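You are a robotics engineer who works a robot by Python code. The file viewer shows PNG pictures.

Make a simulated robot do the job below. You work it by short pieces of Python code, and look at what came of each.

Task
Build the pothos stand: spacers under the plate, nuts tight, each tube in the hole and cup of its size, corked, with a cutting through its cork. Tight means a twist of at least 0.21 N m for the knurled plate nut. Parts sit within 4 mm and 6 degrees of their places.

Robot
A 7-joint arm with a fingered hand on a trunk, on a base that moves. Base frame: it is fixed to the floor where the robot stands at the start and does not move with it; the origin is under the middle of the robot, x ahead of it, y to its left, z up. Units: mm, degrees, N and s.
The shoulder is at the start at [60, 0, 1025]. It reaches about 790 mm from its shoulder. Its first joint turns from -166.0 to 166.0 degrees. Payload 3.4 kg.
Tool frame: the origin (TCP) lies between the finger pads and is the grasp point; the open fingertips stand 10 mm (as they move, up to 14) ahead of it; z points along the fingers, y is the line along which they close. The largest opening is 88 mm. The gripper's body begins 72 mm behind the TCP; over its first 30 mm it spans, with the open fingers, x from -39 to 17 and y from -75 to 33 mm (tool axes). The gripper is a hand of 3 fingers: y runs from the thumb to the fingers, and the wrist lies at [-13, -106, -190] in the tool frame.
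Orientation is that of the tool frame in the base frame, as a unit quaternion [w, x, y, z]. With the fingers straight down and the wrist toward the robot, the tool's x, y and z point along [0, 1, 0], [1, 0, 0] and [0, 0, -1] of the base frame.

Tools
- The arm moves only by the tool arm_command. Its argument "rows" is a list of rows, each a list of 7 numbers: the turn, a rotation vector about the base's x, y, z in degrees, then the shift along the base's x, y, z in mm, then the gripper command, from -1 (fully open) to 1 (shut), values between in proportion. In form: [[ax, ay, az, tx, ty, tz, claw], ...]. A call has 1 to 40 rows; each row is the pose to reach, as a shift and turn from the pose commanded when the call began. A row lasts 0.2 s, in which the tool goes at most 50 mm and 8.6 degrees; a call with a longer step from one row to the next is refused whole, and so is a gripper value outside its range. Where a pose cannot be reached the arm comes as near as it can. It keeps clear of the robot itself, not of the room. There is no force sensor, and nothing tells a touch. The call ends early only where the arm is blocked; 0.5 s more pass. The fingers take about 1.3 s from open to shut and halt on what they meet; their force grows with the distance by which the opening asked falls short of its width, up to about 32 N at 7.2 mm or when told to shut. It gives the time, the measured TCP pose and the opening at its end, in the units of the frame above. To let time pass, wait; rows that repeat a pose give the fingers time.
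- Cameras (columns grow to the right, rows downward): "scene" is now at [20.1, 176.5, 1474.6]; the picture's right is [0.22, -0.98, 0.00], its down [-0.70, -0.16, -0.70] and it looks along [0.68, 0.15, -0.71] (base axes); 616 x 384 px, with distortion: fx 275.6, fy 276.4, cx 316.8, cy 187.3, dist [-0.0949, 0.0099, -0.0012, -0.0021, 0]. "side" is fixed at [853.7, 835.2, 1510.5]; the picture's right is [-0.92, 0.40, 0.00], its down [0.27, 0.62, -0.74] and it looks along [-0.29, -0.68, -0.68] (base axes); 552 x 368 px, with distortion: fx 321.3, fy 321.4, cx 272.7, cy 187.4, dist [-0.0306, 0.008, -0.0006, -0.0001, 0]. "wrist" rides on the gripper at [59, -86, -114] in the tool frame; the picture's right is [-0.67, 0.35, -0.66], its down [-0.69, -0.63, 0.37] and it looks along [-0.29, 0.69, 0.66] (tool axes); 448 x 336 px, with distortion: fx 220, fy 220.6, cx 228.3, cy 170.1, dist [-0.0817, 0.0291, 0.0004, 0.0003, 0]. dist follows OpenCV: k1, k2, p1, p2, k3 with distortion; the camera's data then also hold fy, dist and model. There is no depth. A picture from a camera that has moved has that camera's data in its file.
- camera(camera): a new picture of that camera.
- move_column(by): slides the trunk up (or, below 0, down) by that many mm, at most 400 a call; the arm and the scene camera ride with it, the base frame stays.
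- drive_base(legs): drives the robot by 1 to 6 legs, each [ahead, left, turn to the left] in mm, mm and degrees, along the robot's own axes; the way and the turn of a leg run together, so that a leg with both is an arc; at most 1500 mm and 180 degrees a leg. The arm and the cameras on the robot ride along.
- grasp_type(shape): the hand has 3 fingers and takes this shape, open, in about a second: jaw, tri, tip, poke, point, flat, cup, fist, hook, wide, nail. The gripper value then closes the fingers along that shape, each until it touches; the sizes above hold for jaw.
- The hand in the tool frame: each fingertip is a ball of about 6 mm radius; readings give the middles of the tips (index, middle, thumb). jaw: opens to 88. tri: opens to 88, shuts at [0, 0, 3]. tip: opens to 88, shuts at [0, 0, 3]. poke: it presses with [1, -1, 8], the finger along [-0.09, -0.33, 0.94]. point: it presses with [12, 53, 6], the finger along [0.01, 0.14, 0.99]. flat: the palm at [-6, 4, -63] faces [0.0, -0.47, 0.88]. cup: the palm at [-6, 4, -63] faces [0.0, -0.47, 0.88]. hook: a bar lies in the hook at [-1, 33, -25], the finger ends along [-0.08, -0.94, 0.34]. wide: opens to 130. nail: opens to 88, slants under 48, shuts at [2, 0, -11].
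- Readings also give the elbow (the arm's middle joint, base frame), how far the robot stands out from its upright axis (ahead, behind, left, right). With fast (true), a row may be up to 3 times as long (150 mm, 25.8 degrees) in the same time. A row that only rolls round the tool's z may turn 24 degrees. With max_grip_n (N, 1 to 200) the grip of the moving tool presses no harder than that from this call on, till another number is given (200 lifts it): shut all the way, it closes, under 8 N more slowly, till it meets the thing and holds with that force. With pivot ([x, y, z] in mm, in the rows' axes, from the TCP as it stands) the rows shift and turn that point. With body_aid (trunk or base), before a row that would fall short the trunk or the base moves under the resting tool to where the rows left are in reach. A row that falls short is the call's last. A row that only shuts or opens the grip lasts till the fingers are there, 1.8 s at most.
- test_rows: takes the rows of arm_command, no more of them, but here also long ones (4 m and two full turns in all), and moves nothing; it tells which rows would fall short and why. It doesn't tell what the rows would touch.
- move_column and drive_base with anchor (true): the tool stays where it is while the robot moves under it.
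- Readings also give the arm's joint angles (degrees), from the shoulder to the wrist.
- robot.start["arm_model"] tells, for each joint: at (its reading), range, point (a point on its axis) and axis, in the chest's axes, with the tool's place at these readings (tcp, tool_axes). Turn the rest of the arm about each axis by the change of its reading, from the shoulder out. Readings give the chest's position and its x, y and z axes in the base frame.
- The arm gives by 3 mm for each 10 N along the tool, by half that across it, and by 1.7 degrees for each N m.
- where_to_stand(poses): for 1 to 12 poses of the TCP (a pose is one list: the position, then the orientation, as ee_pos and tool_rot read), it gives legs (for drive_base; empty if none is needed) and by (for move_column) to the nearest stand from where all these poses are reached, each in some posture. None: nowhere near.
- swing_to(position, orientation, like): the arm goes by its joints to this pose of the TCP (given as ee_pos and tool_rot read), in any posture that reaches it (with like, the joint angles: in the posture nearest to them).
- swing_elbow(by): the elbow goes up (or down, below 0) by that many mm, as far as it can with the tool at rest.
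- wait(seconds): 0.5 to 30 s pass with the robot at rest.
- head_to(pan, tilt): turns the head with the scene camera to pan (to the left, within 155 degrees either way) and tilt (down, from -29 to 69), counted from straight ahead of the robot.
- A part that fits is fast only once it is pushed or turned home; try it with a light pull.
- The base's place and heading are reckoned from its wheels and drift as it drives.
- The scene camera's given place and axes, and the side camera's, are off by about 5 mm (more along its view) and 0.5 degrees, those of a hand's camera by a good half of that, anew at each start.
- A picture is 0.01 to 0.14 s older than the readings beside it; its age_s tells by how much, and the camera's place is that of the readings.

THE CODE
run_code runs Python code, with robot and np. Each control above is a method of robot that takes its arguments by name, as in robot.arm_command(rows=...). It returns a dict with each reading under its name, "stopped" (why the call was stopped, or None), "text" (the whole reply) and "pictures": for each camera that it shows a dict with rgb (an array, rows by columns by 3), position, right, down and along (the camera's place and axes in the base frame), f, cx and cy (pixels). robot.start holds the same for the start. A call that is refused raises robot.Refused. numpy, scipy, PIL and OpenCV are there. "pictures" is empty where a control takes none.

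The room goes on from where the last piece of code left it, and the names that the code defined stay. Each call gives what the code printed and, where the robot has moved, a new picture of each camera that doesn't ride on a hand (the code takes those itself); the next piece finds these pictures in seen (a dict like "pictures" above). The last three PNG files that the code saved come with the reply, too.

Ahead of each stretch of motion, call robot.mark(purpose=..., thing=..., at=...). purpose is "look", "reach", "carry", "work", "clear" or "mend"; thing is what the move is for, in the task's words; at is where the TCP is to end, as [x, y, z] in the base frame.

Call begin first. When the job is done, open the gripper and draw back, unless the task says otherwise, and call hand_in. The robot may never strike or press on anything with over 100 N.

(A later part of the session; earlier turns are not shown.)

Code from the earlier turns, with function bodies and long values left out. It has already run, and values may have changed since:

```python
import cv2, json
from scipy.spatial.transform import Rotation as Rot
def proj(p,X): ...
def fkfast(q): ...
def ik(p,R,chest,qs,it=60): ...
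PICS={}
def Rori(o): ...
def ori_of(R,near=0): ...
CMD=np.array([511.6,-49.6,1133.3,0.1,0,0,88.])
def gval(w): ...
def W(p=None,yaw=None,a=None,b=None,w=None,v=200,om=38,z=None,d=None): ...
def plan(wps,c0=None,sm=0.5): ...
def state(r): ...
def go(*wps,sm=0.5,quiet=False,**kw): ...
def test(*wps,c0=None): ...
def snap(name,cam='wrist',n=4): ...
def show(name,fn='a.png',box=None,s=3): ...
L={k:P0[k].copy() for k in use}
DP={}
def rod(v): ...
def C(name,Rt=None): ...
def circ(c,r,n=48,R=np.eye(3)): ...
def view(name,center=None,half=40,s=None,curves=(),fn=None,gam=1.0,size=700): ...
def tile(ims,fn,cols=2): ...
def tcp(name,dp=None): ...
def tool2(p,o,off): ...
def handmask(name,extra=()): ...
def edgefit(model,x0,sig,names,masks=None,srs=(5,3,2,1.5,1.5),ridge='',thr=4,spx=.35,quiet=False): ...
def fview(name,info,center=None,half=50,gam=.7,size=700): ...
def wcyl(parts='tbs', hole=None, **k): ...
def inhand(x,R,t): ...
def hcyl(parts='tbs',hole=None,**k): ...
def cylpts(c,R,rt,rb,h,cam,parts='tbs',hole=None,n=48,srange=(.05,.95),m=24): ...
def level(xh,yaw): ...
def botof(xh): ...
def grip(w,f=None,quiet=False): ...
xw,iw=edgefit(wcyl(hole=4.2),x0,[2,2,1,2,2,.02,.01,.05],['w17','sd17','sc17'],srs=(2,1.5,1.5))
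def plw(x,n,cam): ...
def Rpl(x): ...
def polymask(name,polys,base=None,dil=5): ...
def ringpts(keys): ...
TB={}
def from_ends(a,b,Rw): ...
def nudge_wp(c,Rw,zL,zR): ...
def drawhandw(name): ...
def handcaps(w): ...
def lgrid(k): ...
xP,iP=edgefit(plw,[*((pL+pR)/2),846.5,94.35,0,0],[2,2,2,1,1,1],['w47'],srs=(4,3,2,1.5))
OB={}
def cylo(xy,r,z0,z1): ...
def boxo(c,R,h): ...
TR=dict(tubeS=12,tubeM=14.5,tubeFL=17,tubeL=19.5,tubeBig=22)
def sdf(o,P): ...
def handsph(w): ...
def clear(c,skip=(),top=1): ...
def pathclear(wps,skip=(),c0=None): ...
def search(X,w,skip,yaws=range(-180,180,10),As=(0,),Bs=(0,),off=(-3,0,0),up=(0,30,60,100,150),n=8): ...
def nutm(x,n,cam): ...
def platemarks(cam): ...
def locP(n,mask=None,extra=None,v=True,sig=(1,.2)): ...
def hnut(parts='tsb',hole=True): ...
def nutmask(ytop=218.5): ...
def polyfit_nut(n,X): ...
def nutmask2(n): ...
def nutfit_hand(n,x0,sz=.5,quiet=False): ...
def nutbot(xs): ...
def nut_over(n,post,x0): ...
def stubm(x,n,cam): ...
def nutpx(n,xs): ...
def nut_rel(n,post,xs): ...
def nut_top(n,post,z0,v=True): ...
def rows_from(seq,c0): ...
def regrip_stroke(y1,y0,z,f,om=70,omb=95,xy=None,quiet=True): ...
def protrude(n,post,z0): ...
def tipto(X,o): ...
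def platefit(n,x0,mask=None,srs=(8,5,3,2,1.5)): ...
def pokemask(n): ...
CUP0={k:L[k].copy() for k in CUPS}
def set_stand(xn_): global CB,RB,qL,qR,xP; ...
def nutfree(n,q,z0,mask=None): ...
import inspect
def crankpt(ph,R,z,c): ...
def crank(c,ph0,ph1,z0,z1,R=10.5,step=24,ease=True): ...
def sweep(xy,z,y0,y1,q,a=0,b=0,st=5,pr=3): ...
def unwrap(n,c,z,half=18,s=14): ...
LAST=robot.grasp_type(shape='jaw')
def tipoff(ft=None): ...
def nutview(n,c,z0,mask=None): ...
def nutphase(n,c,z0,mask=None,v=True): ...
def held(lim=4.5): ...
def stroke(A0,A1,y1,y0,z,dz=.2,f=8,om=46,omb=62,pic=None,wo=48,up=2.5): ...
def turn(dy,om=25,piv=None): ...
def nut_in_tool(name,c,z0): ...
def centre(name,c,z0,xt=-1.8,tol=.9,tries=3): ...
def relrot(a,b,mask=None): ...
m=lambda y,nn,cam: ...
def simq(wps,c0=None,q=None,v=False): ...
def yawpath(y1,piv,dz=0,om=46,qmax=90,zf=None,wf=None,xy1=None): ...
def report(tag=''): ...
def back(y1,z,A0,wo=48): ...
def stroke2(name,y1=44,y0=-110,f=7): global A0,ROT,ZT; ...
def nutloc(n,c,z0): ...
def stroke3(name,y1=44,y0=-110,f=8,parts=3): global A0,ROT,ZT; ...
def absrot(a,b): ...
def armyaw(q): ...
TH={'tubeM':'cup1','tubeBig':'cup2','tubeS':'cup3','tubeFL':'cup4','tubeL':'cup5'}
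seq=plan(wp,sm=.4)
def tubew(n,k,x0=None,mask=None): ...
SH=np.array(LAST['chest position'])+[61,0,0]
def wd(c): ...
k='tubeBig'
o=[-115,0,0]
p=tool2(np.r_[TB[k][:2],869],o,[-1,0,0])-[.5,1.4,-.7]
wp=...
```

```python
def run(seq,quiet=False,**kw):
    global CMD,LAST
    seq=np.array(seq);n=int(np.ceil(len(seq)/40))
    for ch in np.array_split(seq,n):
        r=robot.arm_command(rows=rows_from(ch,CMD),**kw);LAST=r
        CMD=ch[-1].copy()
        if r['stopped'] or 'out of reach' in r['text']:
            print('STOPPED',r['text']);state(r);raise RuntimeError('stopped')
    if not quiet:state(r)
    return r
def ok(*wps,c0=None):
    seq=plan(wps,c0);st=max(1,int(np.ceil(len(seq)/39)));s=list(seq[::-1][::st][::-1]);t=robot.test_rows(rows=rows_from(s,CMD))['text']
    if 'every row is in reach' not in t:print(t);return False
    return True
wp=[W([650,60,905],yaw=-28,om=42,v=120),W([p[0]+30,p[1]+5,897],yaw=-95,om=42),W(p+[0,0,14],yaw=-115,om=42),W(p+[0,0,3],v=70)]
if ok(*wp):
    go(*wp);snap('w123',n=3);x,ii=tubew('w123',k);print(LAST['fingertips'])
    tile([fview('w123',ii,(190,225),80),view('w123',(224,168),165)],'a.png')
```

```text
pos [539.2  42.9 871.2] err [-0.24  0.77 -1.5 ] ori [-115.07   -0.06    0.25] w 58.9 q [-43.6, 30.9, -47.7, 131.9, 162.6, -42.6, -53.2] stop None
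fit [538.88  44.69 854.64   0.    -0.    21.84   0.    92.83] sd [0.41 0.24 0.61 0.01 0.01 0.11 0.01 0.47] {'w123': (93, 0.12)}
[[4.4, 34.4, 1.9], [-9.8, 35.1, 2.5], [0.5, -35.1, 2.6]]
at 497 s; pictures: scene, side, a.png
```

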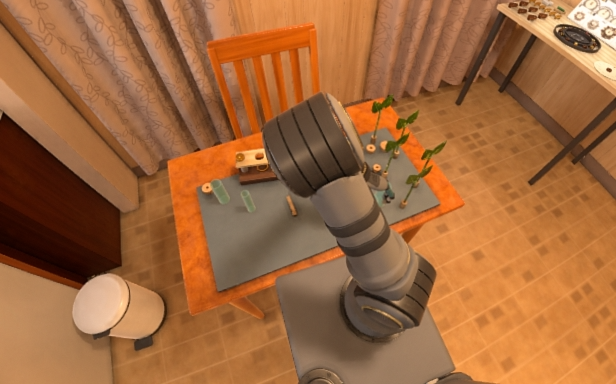

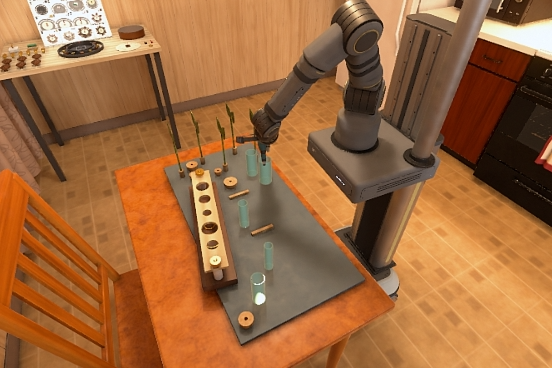

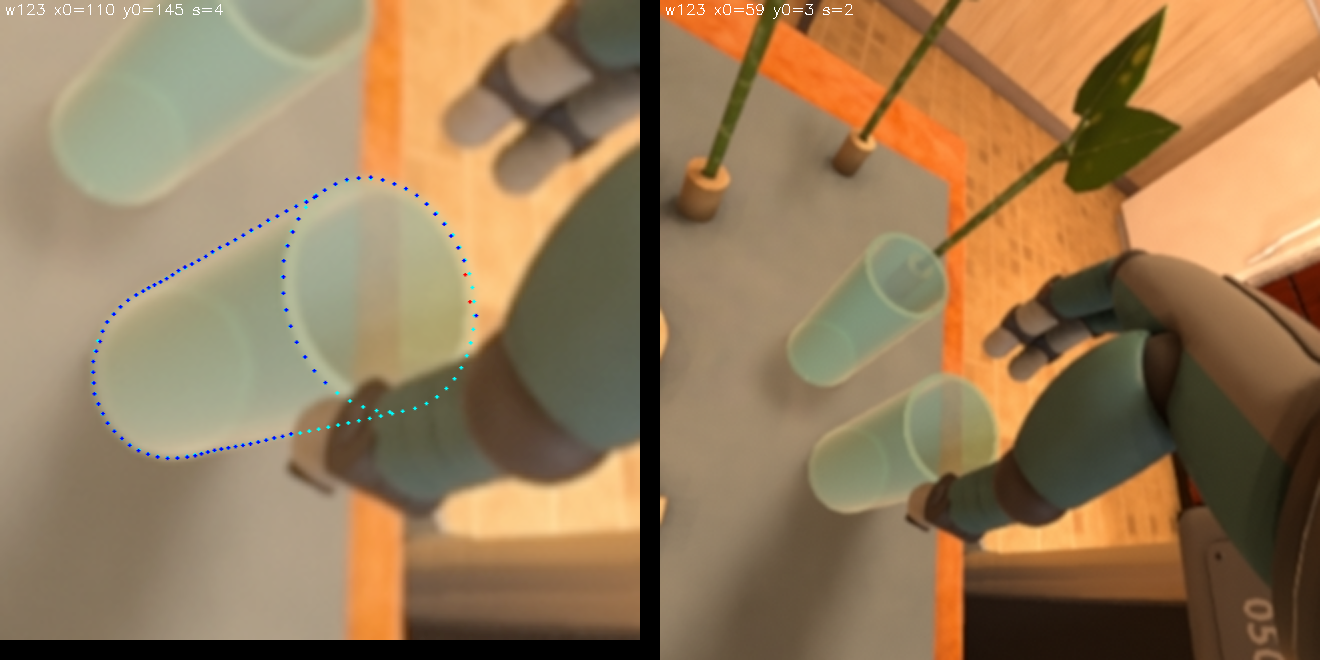

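```python
def tubeh(n,k,x0=None,sig=None,mask=None,srs=(5,3,2,1.5),quiet=False):
    x0=np.r_[-1,0,-13,0,0,TR[k]-.1,0,93] if x0 is None else x0
    return edgefit(hcyl('tsb'),x0,sig or[2,2,1.5,3,3,.15,.01,.4],[n],masks={n:mask or handmask(n)},srs=srs,thr=3,quiet=quiet)
def err(): return np.array(LAST['ee_pos'])-CMD[:3]
p=tool2(np.r_[538.9,44.5,842],CMD[3:6],[-1,0,0])-[0,1,-1]
go(W([p[0],p[1],860],v=50),W(p,w=54,v=50),sm=.3);R=Rori(CMD[3:6]);print('tube in tool',R.T@([538.9,44.5,855]-np.array(LAST['ee_pos'])))
grip(0,10);print(tipoff())
robot.mark(purpose='carry',thing='big tube',at=[785.,252.,869.])
go(W(d=[0,0,25],v=70),sm=.3);print(LAST['fingertips'],tipoff());snap('w124',n=1);xh,ii=tubeh('w124',k)
tile([fview('w124',ii,(205,215),80)],'a.png',1)
```

```text
pos [540.4  44.3 842.3] err [ 0.59  1.22 -0.7 ] ori [-115.07    0.02    0.11] w 55.5 q [-33.7, 34.7, -36.5, 130.4, 158.1, -38.9, -46.3] stop None
tube in tool [ -1.44   0.45 -12.7 ]
grip 35.9 [[5.6, 23.7, 3.8], [-8.8, 23.4, 2.9], [-0.1, -27.2, 2.9]]
[-1.1 -1.3 25.9]
pos [539.2  43.4 866.4] err [-0.61  0.32 -1.6 ] ori [-114.96    0.05    0.22] w 35.6 q [-29.5, 26.9, -32.6, 131.6, 151.2, -44.4, -43.2] stop None
[[4.8, 22.6, 2.2], [-9.4, 21.3, 3.1], [-0.1, -27.2, 2.9]] [-0.1 -2.1 25.1]
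fit [ -1.26  -2.16 -14.48  -0.93  -1.2   21.95  -0.    93.11] sd [0.31 0.48 0.57 0.16 0.1  0.11 0.01 0.37] {'w124': (79, 0.11)}
at 501 s; pictures: scene, side, a.png
```

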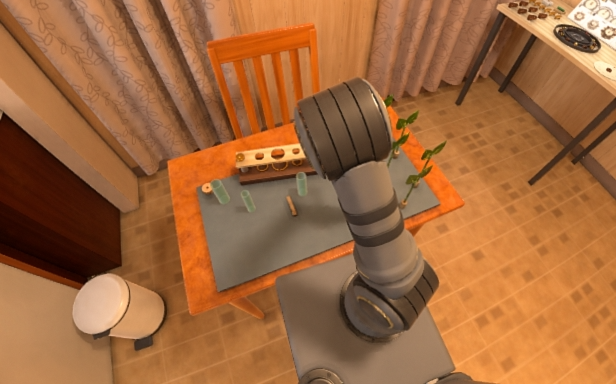

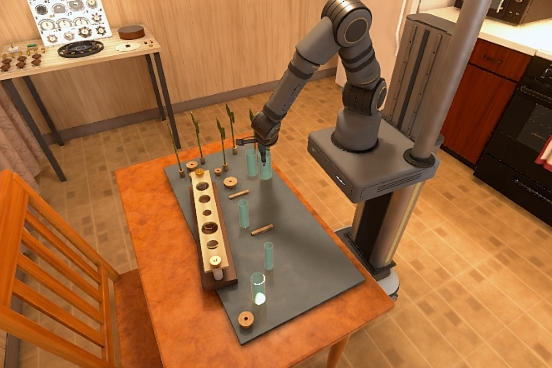

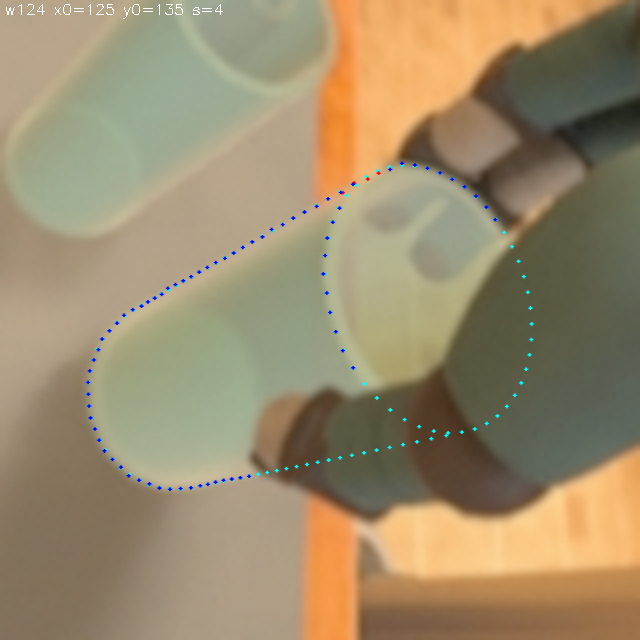

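```python
PZ=845.6
def over(k,xh,yaw,zb):
    o=level(xh,yaw);return tool2(np.r_[L[TH[k]][:2],zb],o,botof(xh)),o
p,o=over(k,xh,-45,PZ+10);p=p-[.5,1.2,-.7]
wp=[W(z=945,v=130),W([640,130,955],yaw=-85,v=170),W([p[0],p[1],955],*o,v=170),W(p,v=60)];print(p,o,simq(wp),pathclear(wp,skip=(k,)))
if ok(*wp):
    go(*wp);print(LAST['fingertips'],tipoff());snap('w125',n=3);snap('sd125','side',n=2);xh,ii=tubeh('w125',k,xh)
    tile([fview('w125',ii,(185,225),70),view('w125',(224,168),165)],'a.png')
```

```text
[787.28 250.41 934.92] [-45.     0.93   1.2 ] (array([-32.,  38., -16.,  90., 145., -42., -90.]), 30, np.float64(0.0)) ((27.8, 'tubeL', 1), array([ 540.,   43.,  870., -115.,    0.,    0.,    0.]))
pos [787.4 249.7 932.9] err [ 0.12 -0.71 -2.02] ori [-45.32   1.12   1.2 ] w 35.1 q [-30.2, 37.8, -13.5, 89.5, 143.7, -42.6, -89.0] stop None
[[4.8, 22.6, 2.2], [-9.3, 22.0, 3.1], [-0.1, -27.2, 2.9]] [-1.2 -1.9 25.3]
fit [ -0.85  -2.28 -14.65  -0.75  -0.49  21.87  -0.    93.26] sd [0.31 0.49 0.57 0.17 0.1  0.12 0.01 0.37] {'w125': (80, 0.14)}
at 506 s; pictures: scene, side, a.png
```

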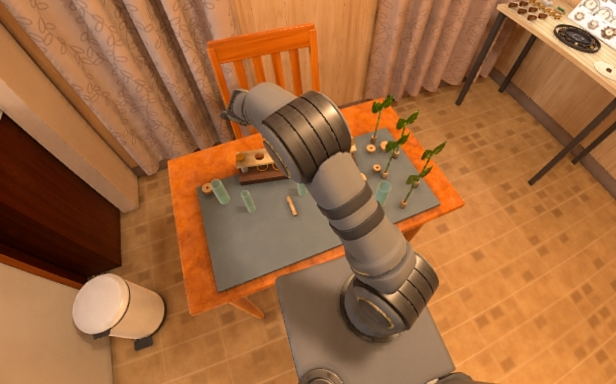

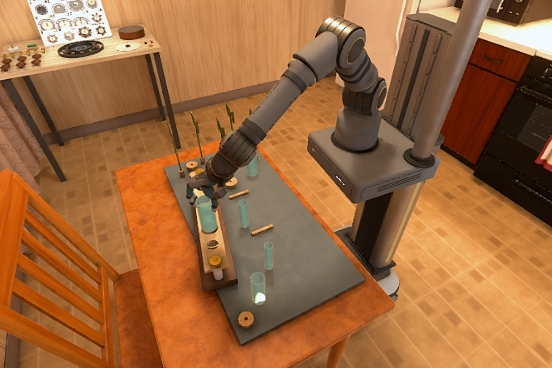

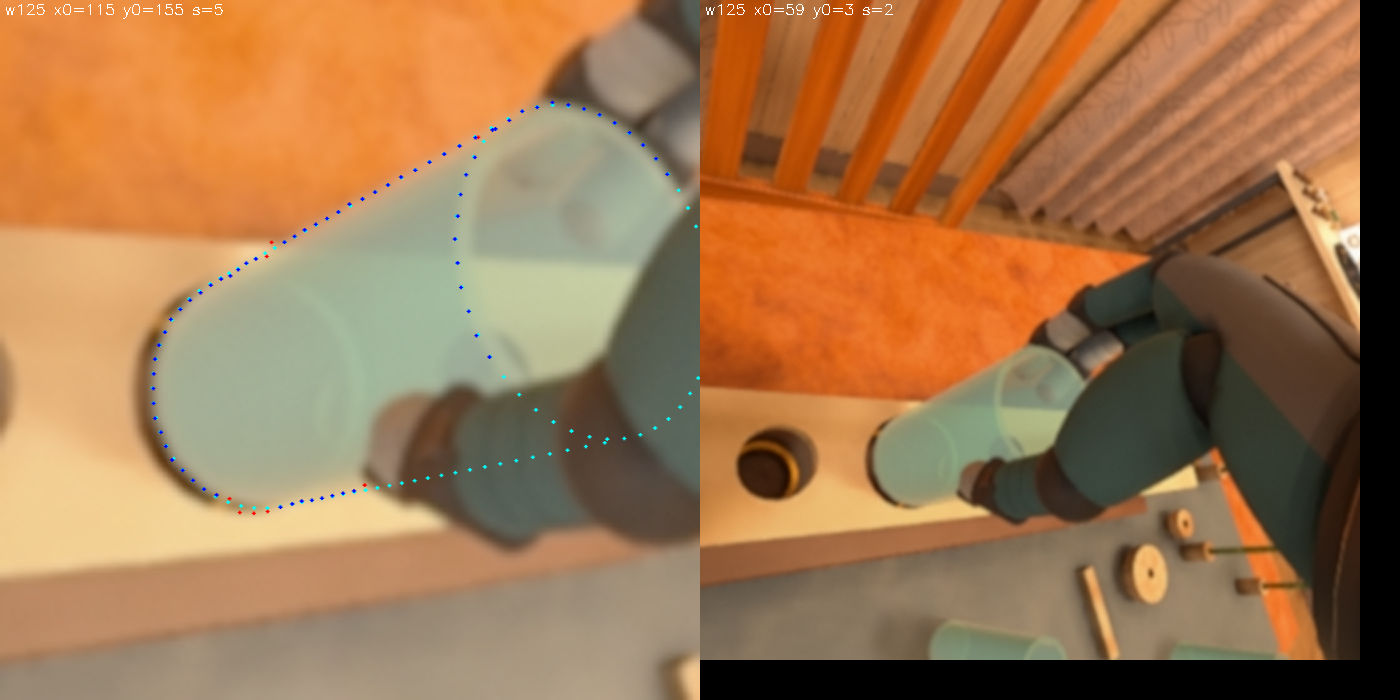

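```python
def hull(n,P): return cv2.convexHull(proj(C(n),P).astype(np.float32)).reshape(-1,2)
def tubemask(n,xs,dil=3):
    """xs: list of (top centre, R, r, h) in the world"""
    return polymask(n,[hull(n,np.vstack([circ(c,r,R=R),circ(c-R[:,2]*h,r,R=R)])) for c,R,r,h in xs],dil=dil)
PLACED={}
def placedlist(): return [(np.r_[L[TH[kk]][:2],881+PLACED[kk]],np.eye(3),TR[kk]+1,40+PLACED[kk]) for kk in PLACED]
def platew(n,mask,sig=(2,2,1,.6,.15,.15),srs=(4,2.5,1.5,1.5)):
    def m(x,nn,cam):
        P,T,K=plw(x,nn,cam);return P,T,K
    x,ii=edgefit(m,[*xP[:2],PZ,xP[3],0,0],sig,[n],masks={n:mask},srs=srs,quiet=True);return x,ii
SS={'cup1':116,'cup2':58,'cup3':0,'cup4':-58,'cup5':-116}
def tube_over(n,k,xh,v=True):
    xh,ih=tubeh(n,k,xh,sig=[1.5,1.5,.8,2,2,.05,.01,.15],srs=(3,2,1.5),quiet=True);R,t=tcp(n);c,Rt=inhand(xh,R,t)
    x,ip=platew(n,tubemask(n,[(c,Rt,xh[5],xh[7])]+placedlist()));H=x[:3]+Rpl(x)[:,0]*SS[TH[k]];b=c-Rt[:,2]*xh[7];u=Rt[:,2]
    X=b+u*(H[2]-b[2])/u[2] if b[2]<H[2] else b
    if v:print(n,'hole',H.round(1),'plate',x.round(1),len(ip[n]['e']),'| off',(X-H)[:2].round(2),'bottom over plate %.1f'%(b[2]-H[2]),'lean',np.degrees(u[:2]).round(1),'in hand',xh[:5].round(1))
    return xh,(X-H)[:2],b[2]-H[2],np.degrees(u[:2]),ih,ip
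xh[5]=21.9;xh[7]=93.1
xh,d,hb,ln,ih,ip=tube_over('w125',k,xh)
tile([fview('w125',ip,(150,225),110),view('sd125',[785,252,860],20)],'a.png')
```

```text
w125 hole [786.  251.3 846.5] plate [778.1 193.9 846.6  82.1   0.    0. ] 113 | off [-0.5   0.33] bottom over plate 8.2 lean [-0.3 -0.8] in hand [ -0.9  -2.3 -14.6  -0.7  -0.5]
at 506 s; pictures: a.png
```

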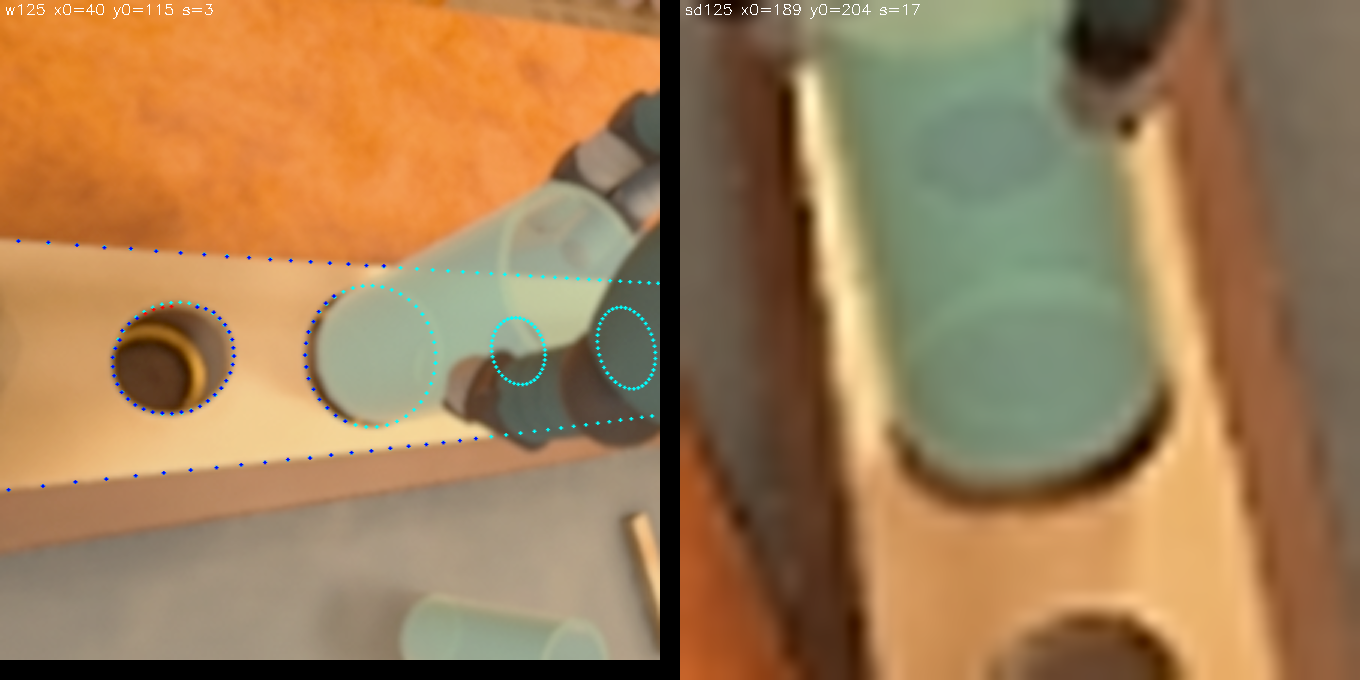

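```python
def mv(d,dz,ln=None,v=15,xh_=None,quiet=True):
    """shift the held thing's bottom by -d, lower it, and take out its lean"""
    xh_=xh if xh_ is None else xh_;R=Rori(CMD[3:6]);B=CMD[:3]+R@botof(xh_)+[-d[0],-d[1],dz];o=CMD[3:6].copy()
    if ln is not None:
        R2=rod([ln[1],-ln[0],0])@R;o=ori_of(R2,CMD[3]);o[0]=CMD[3]
    return W(tool2(B,o,botof(xh_)),*o,v=v,om=10)
def insert(k,n0,xh_,d,hb,ln,tol=.55,hover=2.2):
    global xh
    xh=xh_
    go(mv(d,hover-hb,ln,v=20),sm=.3,quiet=True)
    for i in range(4):
        n=f'{n0}_{i}';snap(n,n=2);xh,d,hb,ln,ih,ip=tube_over(n,k,xh)
        if np.linalg.norm(d)<tol or i==3:break
        go(mv(d*.8,min(0,hover-hb),v=10),sm=.1,quiet=True)
    z0=xh[2];go(mv(d*.5,-hb-7,v=14),sm=.2,quiet=True);n=n0+'_in';snap(n,n=2);xh,d,hb,ln,ih,ip=tube_over(n,k,xh);print('err',err().round(1),LAST['fingertips'])
    tile([view(f'{n0}_{i}',(175,228),45),view(n,(175,228),45)],'a.png');return d,hb,ln
d,hb,ln=insert(k,'w126',xh,d,hb,ln)
```

```text
w126_0 hole [784.9 252.  846.6] plate [776.9 194.6 846.6  82.1   0.    0. ] 98 | off [-0.34  1.94] bottom over plate 2.9 lean [ 0.3 -1. ] in hand [ -0.3  -3.4 -15.9   0.   -0.2]
w126_1 hole [785.9 251.8 846.8] plate [777.9 194.4 846.8  82.1  -0.    0. ] 94 | off [-0.29  2.23] bottom over plate 3.9 lean [-0.1 -1.7] in hand [ -0.2  -4.4 -16.9   0.3   0.6]
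w126_2 hole [786.1 251.5 845.4] plate [778.1 194.  845.4  82.1  -0.    0.1] 93 | off [0.2  2.36] bottom over plate 3.7 lean [-0.6 -2.6] in hand [ -0.3  -4.4 -17.1   0.6   1.6]
w126_3 hole [785.2 252.3 846. ] plate [777.2 194.9 846.   82.1  -0.    0. ] 94 | off [0.06 1.8 ] bottom over plate 1.6 lean [-0.8 -4. ] in hand [ -0.8  -4.  -16.7   1.3   2.6]
w126_in hole [786.5 251.7 846.1] plate [778.5 194.2 846.2  82.1   0.    0.1] 99 | off [ 1.21 -2.65] bottom over plate -9.3 lean [-1.5 -2.8] in hand [ -1.8  -2.1 -14.7   0.1   2.3]
err [-0.3  0.2 -2. ] [[4.8, 22.6, 2.2], [-9.3, 22.0, 3.1], [-0.4, -27.7, 3.3]]
at 511 s; pictures: scene, side, a.png
```

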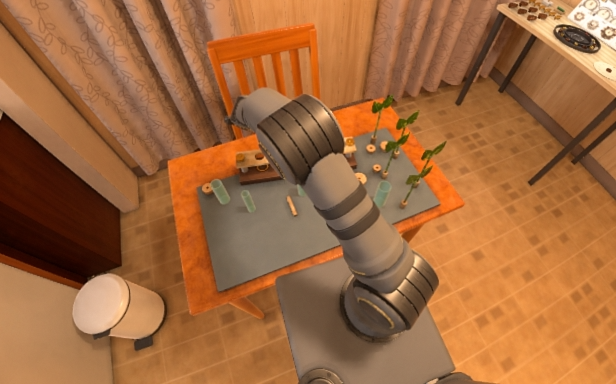

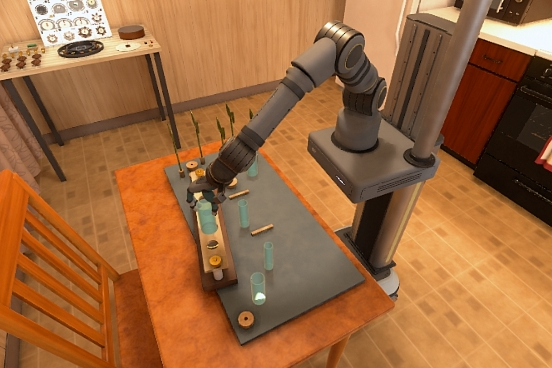

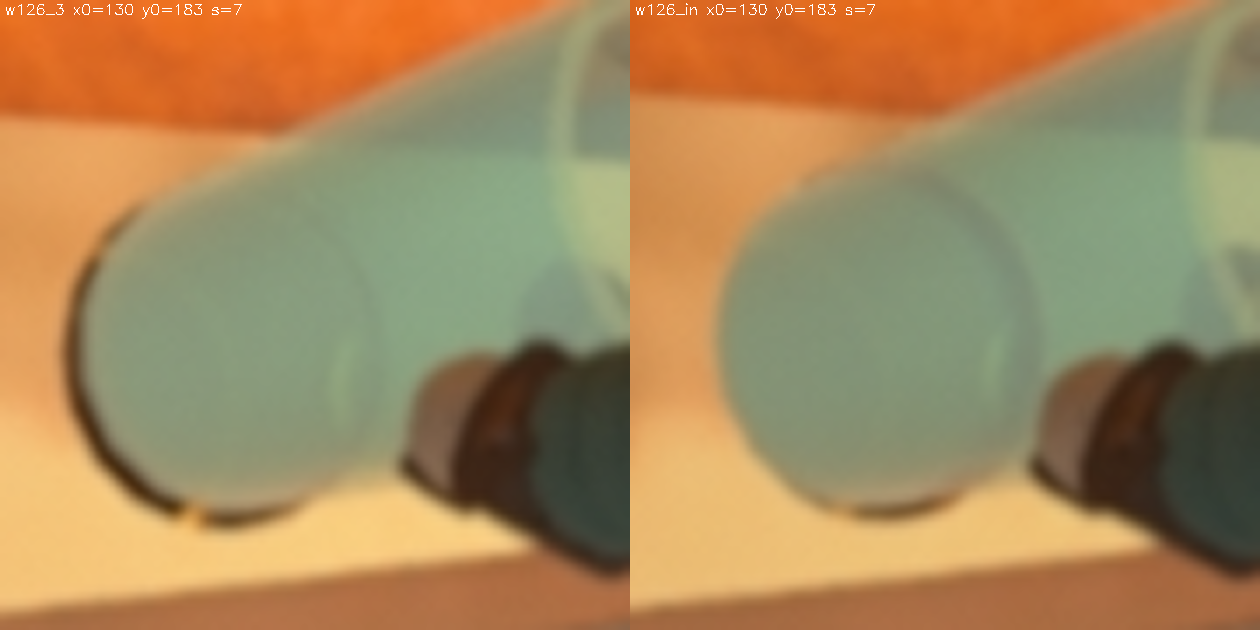

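```python
def greenpic(n):
    """copy of a picture that shows only how green each pixel is, so that wood and shadow edges drop out"""
    p=dict(PICS[n]);a=p['rgb'].astype(float);g=(a[...,1]-a[...,0]+.25*(a[...,2]-a[...,0]))
    g=np.clip(128+1.6*np.maximum(g,-45),0,255).astype(np.uint8);p['rgb']=np.dstack([g]*3);PICS[n+'g']=p
    if n in DP:DP[n+'g']=DP[n]
    return n+'g'
xh0=tubeh('w125',k,np.r_[-.9,-2.3,-14.6,-.7,-.5,21.9,0,93.1],sig=[1.5,1.5,.8,2,2,.05,.01,.15],srs=(3,2,1.5))[0]
ims=[]
for n in('w125','w126_0','w126_1','w126_2','w126_3','w126_in'):
    R,t=tcp(n);c,Rt=inhand(xh0,R,t);x,ip=platew(n,tubemask(n,[(c,Rt,22,93)]));H=x[:3]+Rpl(x)[:,0]*58;b=c-Rt[:,2]*93.1;print(n,'fixed in-hand: off',(b-H).round(1),'cmd',PICS[n]['cmd'][:3].round(1),'err',(np.array(PICS[n]['ee_pos'])-PICS[n]['cmd'][:3]).round(1))
    P=cylpts(c,Rt,21.9,21.9,93.1,C(n)['position'],'tsb')[0];ims.append(view(n,(195,218),60,size=480,curves=[circ(b,21.9,R=Rt),circ(c,21.9,R=Rt)]))
tile(ims,'a.png',3)
```

```text
fit [ -0.89  -2.26 -14.62  -0.73  -0.47  21.89  -0.    93.13] sd [0.16 0.33 0.37 0.15 0.08 0.05 0.01 0.15] {'w125': (80, 0.13)}
w125 fixed in-hand: off [-0.5  0.3  8.2] cmd [787.3 250.4 934.9] err [ 0.1 -0.7 -2. ]
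w126_0 fixed in-hand: off [ 0.6 -0.5  1.7] cmd [788.1 251.1 928.9] err [-0.9 -0.4 -2.5]
w126_1 fixed in-hand: off [ 0.6 -2.2  1.7] cmd [788.4 249.6 928.3] err [-0.  -0.6 -1.2]
w126_2 fixed in-hand: off [ 0.5 -3.4  1.1] cmd [788.6 247.8 926.5] err [-0.5 -1.1 -1.5]
w126_3 fixed in-hand: off [-0.  -5.3 -0.7] cmd [788.5 245.9 925. ] err [-1.6 -0.1 -0.9]
w126_in fixed in-hand: off [-0.4 -5.6 -9.4] cmd [788.4 245.  916.4] err [-0.3  0.2 -2. ]
at 511 s; pictures: a.png
```

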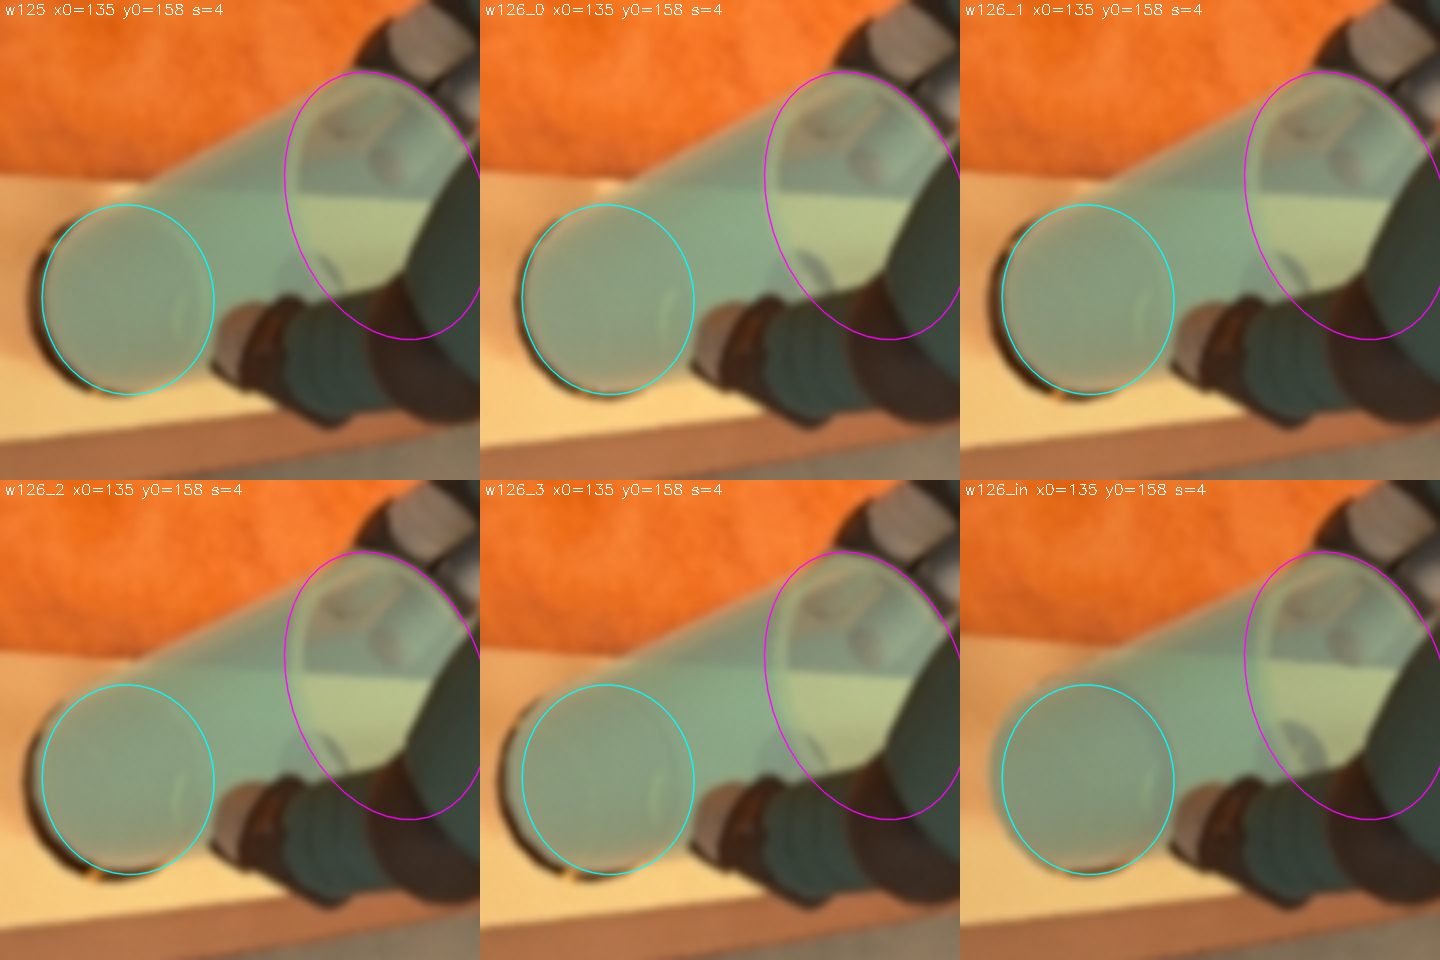

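```python
def topfit(n,k,xh_,v=True):
    """tube in its hole: the top rim in the hand, the axis through the hole"""
    R,t=tcp(n);c,Rt=inhand(xh_,R,t);H0=np.r_[L[TH[k]][:2],PZ];x,ip=platew(n,tubemask(n,[(c,Rot.align_vectors([c-H0],[[0,0,1]])[0].as_matrix(),TR[k]+1.5,c[2]-PZ)]+placedlist()));H=x[:3]+Rpl(x)[:,0]*SS[TH[k]]
    def m(y,nn,cam):
        Hm=H+[y[3],y[4],-4];u=y[:3]-Hm;Rr=Rot.align_vectors([u],[[0,0,1]])[0].as_matrix();return cylpts(y[:3],Rr,xh_[5],xh_[5],np.linalg.norm(u)-4,cam,'ts',srange=(.05,.9))
    y,ii=edgefit(m,np.r_[c,0,0],[1.2,1.2,.7,.4,.4],[n],masks={n:handmask(n)},srs=(3,2,1.5),thr=3,quiet=True)
    if v:print(n,'top-hole',(y[:3]-H).round(1),'in hand',(R.T@(y[:3]-t)).round(1),'play',y[3:].round(1),'hole',H.round(1),len(ip[n]['e']),'err',(np.array(PICS[n]['ee_pos'])-PICS[n]['cmd'][:3]).round(1))
    return y[:3]-H,ii,ip
dt,ii,ip=topfit('w126_in',k,xh0)
TOPH=788+93.1-846.7
go(W(d=[-dt[0],-dt[1],-6],v=14),W(d=[0,0,TOPH+9-dt[2]+6],v=35),sm=.3,quiet=True)
snap('w127',n=2);snap('sd127','side',n=2);dt,ii,ip=topfit('w127',k,xh0)
tile([fview('w127',ii,(205,215),70),view('sd127',[785,252,840],24)],'a.png')
```

```text
w126_in top-hole [-1.1 -6.4 83.9] in hand [ -1.6  -2.5 -15. ] play [ 0.8 -0.1] hole [786.5 251.7 846.1] 94 err [-0.3  0.2 -2. ]
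w127 top-hole [ 1.  -0.1 44.8] in hand [ -0.9  -2.5 -14.7] play [1.  0.5] hole [786.5 251.5 846.4] 100 err [ 0.4 -0.3  0.2]
at 513 s; pictures: scene, side, a.png
```

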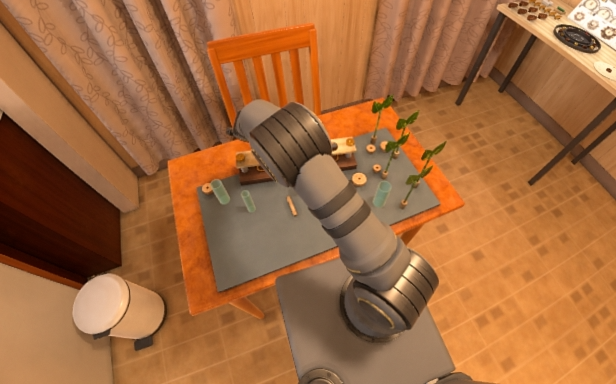

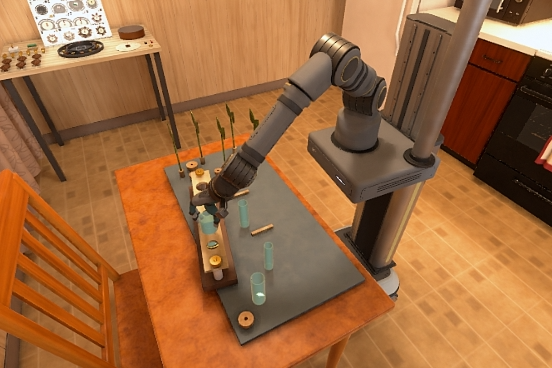

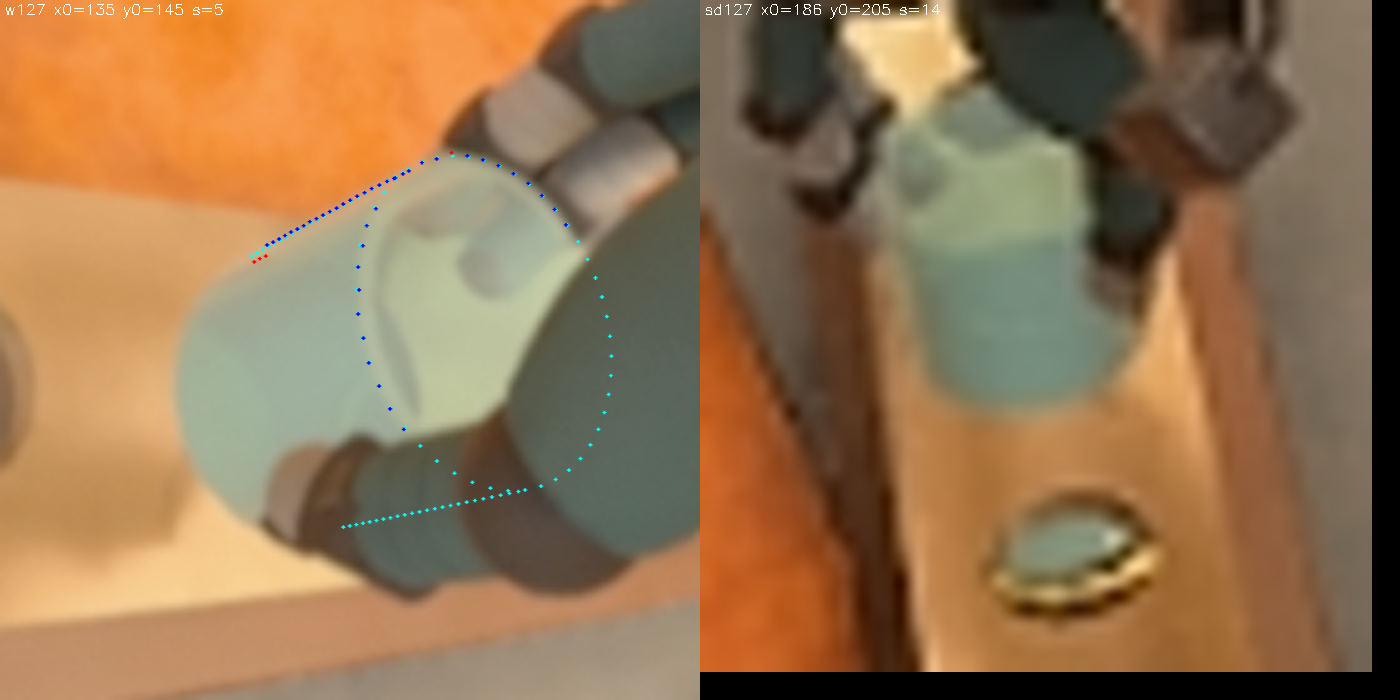

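```python
go(W(d=[-.4,0,TOPH-dt[2]-.8],v=16),sm=.2,quiet=True)
snap('w128',n=2);dt,ii,ip=topfit('w128',k,xh0)
if dt[2]<TOPH+2.2:
    robot.mark(purpose='clear',thing='big tube',at=[float(CMD[0]),float(CMD[1]),905.])
    c=CMD.copy();c[6]=2*TR[k]+14;run([c]+list(plan([W(z=900,a=0,b=0,v=70)],c,sm=.3)))
    snap('w129',n=3);snap('sd129','side',n=3);n='w129';PLACED[k]=0
    x,ip=platew(n,tubemask(n,placedlist()));H=x[:3]+Rpl(x)[:,0]*58
    y,ii=edgefit(wcyl('ts'),[*H[:2],H[2]+34.4,0,0,21.9,0,33],[1,1,2,1,1,.05,.01,.01],[n],srs=(3,2,1.5),thr=3);print('top over hole',y[:3]-H)
    tile([fview(n,ii,(190,225),70),view('sd129',[785,252,835],24)],'a.png')
```

```text
w128 top-hole [ 1.1  0.3 37.1] in hand [ -0.6  -2.3 -15.5] play [0.7 0.1] hole [786.6 252.2 845.9] 92 err [0.5 0.6 2.9]
at 514 s; pictures: scene, side
```

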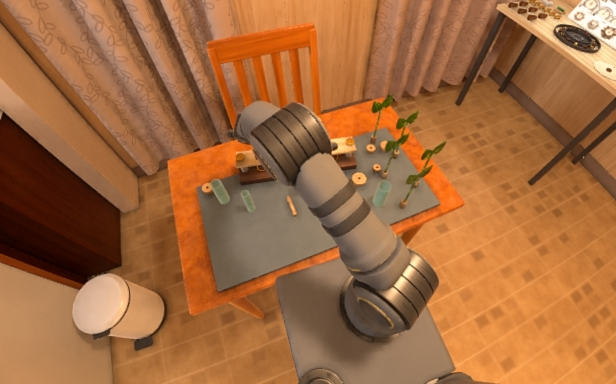

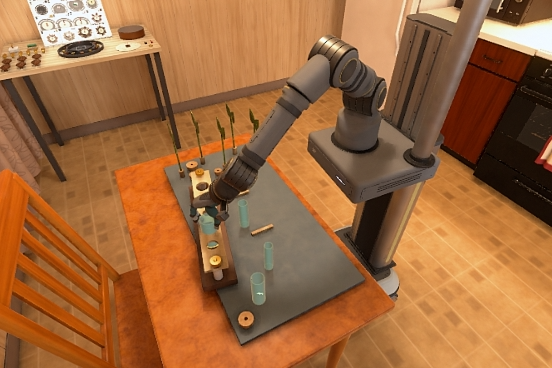

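```python
snap('sd128','side',n=4);snap('sc128','scene',n=4)
Hc=np.array([786.5,252.,793.])
tile([view('sd127',[786,252,800],14,size=560),view('sd128',[786,252,800],14,size=560),view('w122',(105,48),60,size=560),view('w121',(115,190),45,size=560)],'a.png')
# ring geometry from an earlier close view
for n in('w121','w113'):
    mw=polymask(n,[np.array([(188,178),(245,178),(245,265),(188,265)])]);x,ii=edgefit(plw,[777.4,194.4,845.5,82.2,0,0] if n=='w121' else [780.5,207.4,845.5,84,0,0],[2,2,1,1,1,.3],[n],masks={n:mw},srs=(3,2,1.5),quiet=True)
    Hh=x[:3]+Rpl(x)[:,0]*-116;print(n,x,Hh)
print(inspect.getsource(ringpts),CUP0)
```

```text
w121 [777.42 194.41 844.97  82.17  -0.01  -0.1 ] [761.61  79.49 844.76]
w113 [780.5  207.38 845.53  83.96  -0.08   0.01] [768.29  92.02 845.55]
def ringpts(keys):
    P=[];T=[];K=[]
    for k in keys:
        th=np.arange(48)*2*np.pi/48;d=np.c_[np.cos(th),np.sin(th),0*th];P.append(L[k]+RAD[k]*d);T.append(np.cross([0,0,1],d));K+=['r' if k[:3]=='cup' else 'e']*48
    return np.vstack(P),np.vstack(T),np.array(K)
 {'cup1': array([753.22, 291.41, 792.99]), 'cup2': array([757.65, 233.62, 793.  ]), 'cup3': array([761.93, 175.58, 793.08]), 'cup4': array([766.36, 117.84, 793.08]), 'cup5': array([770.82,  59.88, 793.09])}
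at 514 s; pictures: a.png
```

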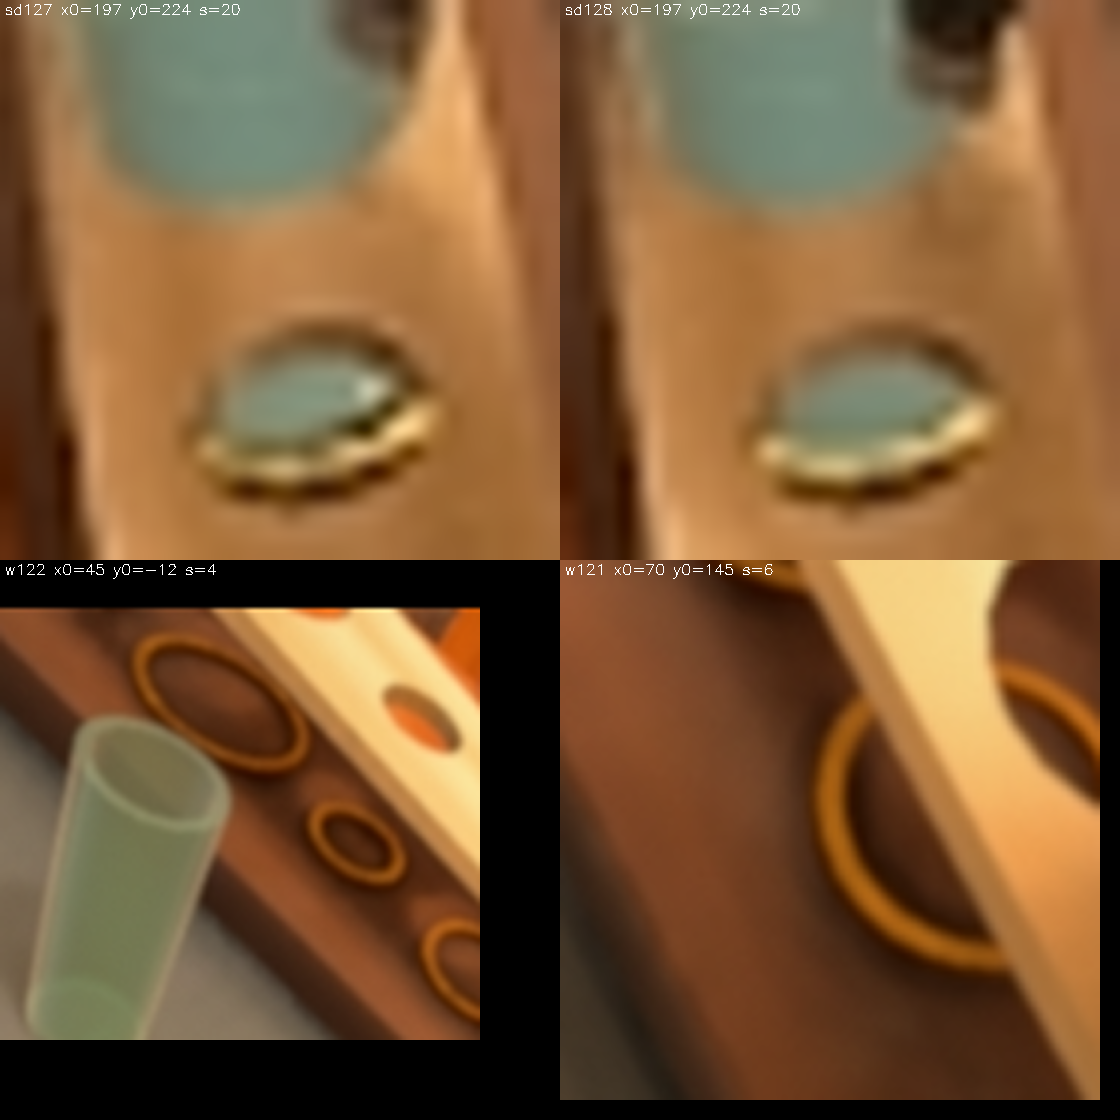

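```python
robot.mark(purpose='clear',thing='big tube',at=[float(CMD[0]),float(CMD[1]),905.])
c=CMD.copy();c[6]=2*TR[k]+14;c[2]+=1.5;run([c]+list(plan([W(z=903,a=0,b=0,v=70)],c,sm=.3)))
snap('w129',n=3);snap('sd129','side',n=3);n='w129';PLACED[k]=2
x,ip=platew(n,tubemask(n,placedlist()));H=x[:3]+Rpl(x)[:,0]*58;print(x,H)
y,ii=edgefit(wcyl('ts'),[*H[:2],H[2]+36.5,0,0,21.9,0,35],[1,1,2,1,1,.05,.01,.01],[n],srs=(3,2,1.5),thr=3);print('top over hole',y[:3]-H)
tile([fview(n,ii,(190,225),70),view('sd129',[785,252,835],24)],'a.png')
```

```text
pos [788.  250.6 901.6] err [-1.1  -0.82 -1.4 ] ori [-45.33   0.26  -0.02] w 59.1 q [-30.0, 42.1, -12.5, 88.7, 140.1, -41.4, -84.6] stop None
[778.01 193.76 846.05  82.06  -0.01  -0.  ] [786.02 251.2  846.05]
fit [786.78 251.81 883.38   0.13   0.88  21.91  -0.    35.  ] sd [0.22 0.56 0.79 0.52 0.4  0.05 0.01 0.01] {'w129': (57, 0.27)}
top over hole [ 0.76  0.61 37.33]
at 516 s; pictures: scene, side, a.png
```

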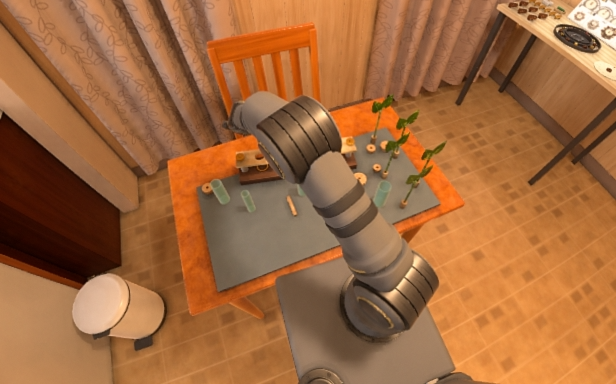

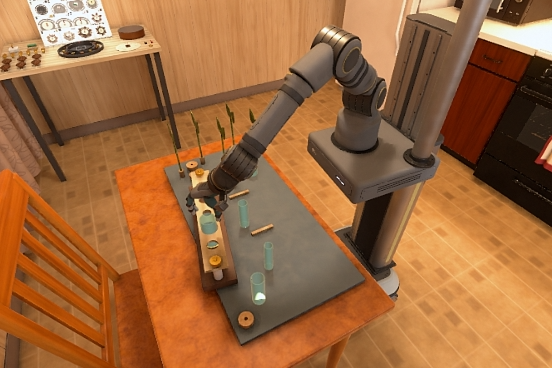

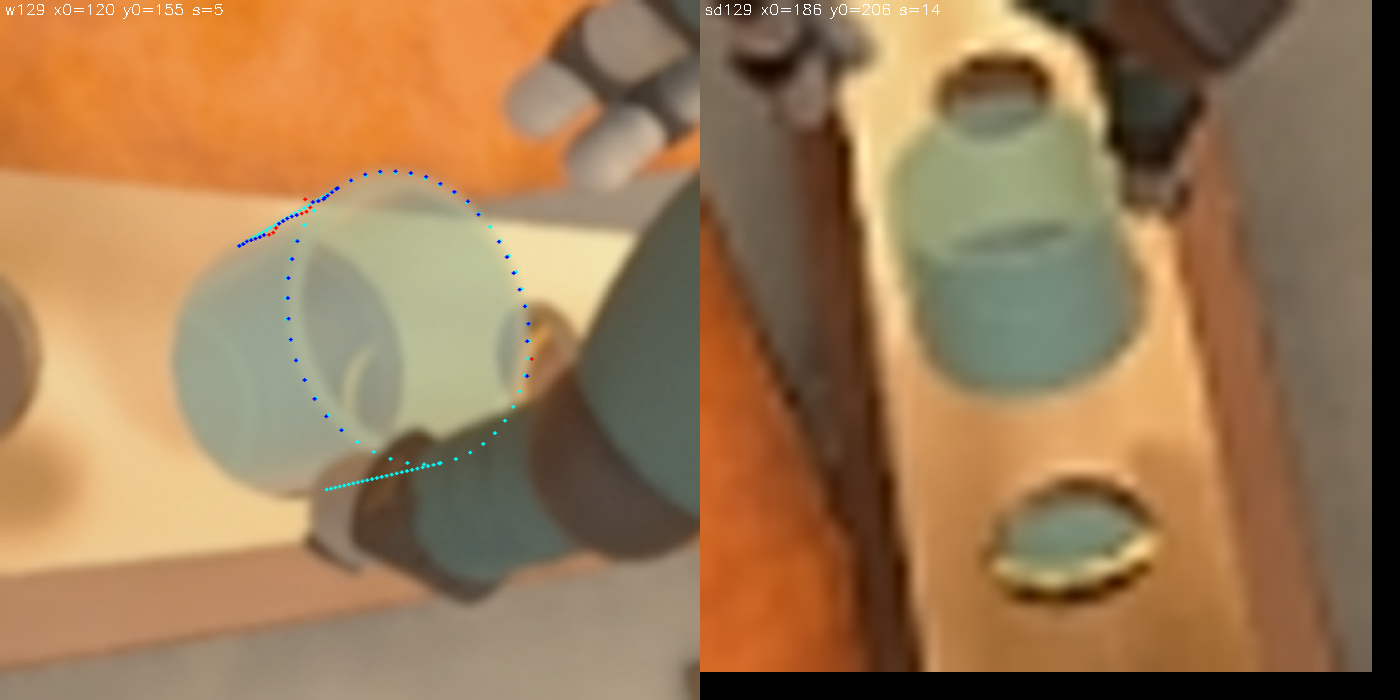

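```python
def put(k):
    OB.pop(k,None);OB[k+'in']=cylo(L[TH[k]],TR[k],788,884)
set_stand([778.0,194.0,846.7,82.1]);put('tubeBig');PZ=846.1
def approach(k,yaw,n,via=()):
    global xw
    o=[yaw,0,0];p=tool2(np.r_[TB[k][:2],871],o,[-.8,0,0])-[.3,.6,-1];w=2*TR[k]+15
    wp=list(via)+[W([*(p[:2]+.12*(CMD[:2]-p[:2]) if not via else p[:2]),900],yaw=yaw,a=0,b=0,w=w,v=170),W(p,v=80)]
    cl=pathclear(wp,skip=(k,));print(cl,simq(wp))
    if cl[0][0]<5 or not ok(*wp):raise RuntimeError('path')
    robot.mark(purpose='reach',thing=NAME[k],at=[float(p[0]),float(p[1]),843.]);go(*wp,sm=.4)
    snap(n,n=3);xw,ii=tubew(n,k);return ii
NAME={'tubeM':'medium tube','tubeS':'small tube','tubeFL':'middle-sized tube','tubeL':'large tube','tubeBig':'big tube'}
k='tubeM';ii=approach(k,-28,'w130')
tile([fview('w130',ii,(190,225),70),view('w130',[786,252,800],45)],'a.png');show('w130','b.png',None,2)
```

```text
((8.9, 'tubeBigin', 2), array([766., 242., 902., -41.,   0.,   0.,  55.])) (array([-48.,  27., -33., 129., 101., -13., -55.]), 52, np.float64(0.0))
pos [676.6 208.8 870.2] err [ 1.14  2.15 -1.8 ] ori [-28.15  -0.06   0.1 ] w 43.5 q [-49.0, 28.4, -34.0, 128.0, 101.6, -12.0, -54.8] stop None
fit [675.38 207.76 854.67  -0.     0.    14.58  -0.    92.64] sd [0.23 0.44 0.63 0.01 0.01 0.09 0.01 0.49] {'w130': (99, 0.1)}
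at 518 s; pictures: scene, side, a.png, b.png
```

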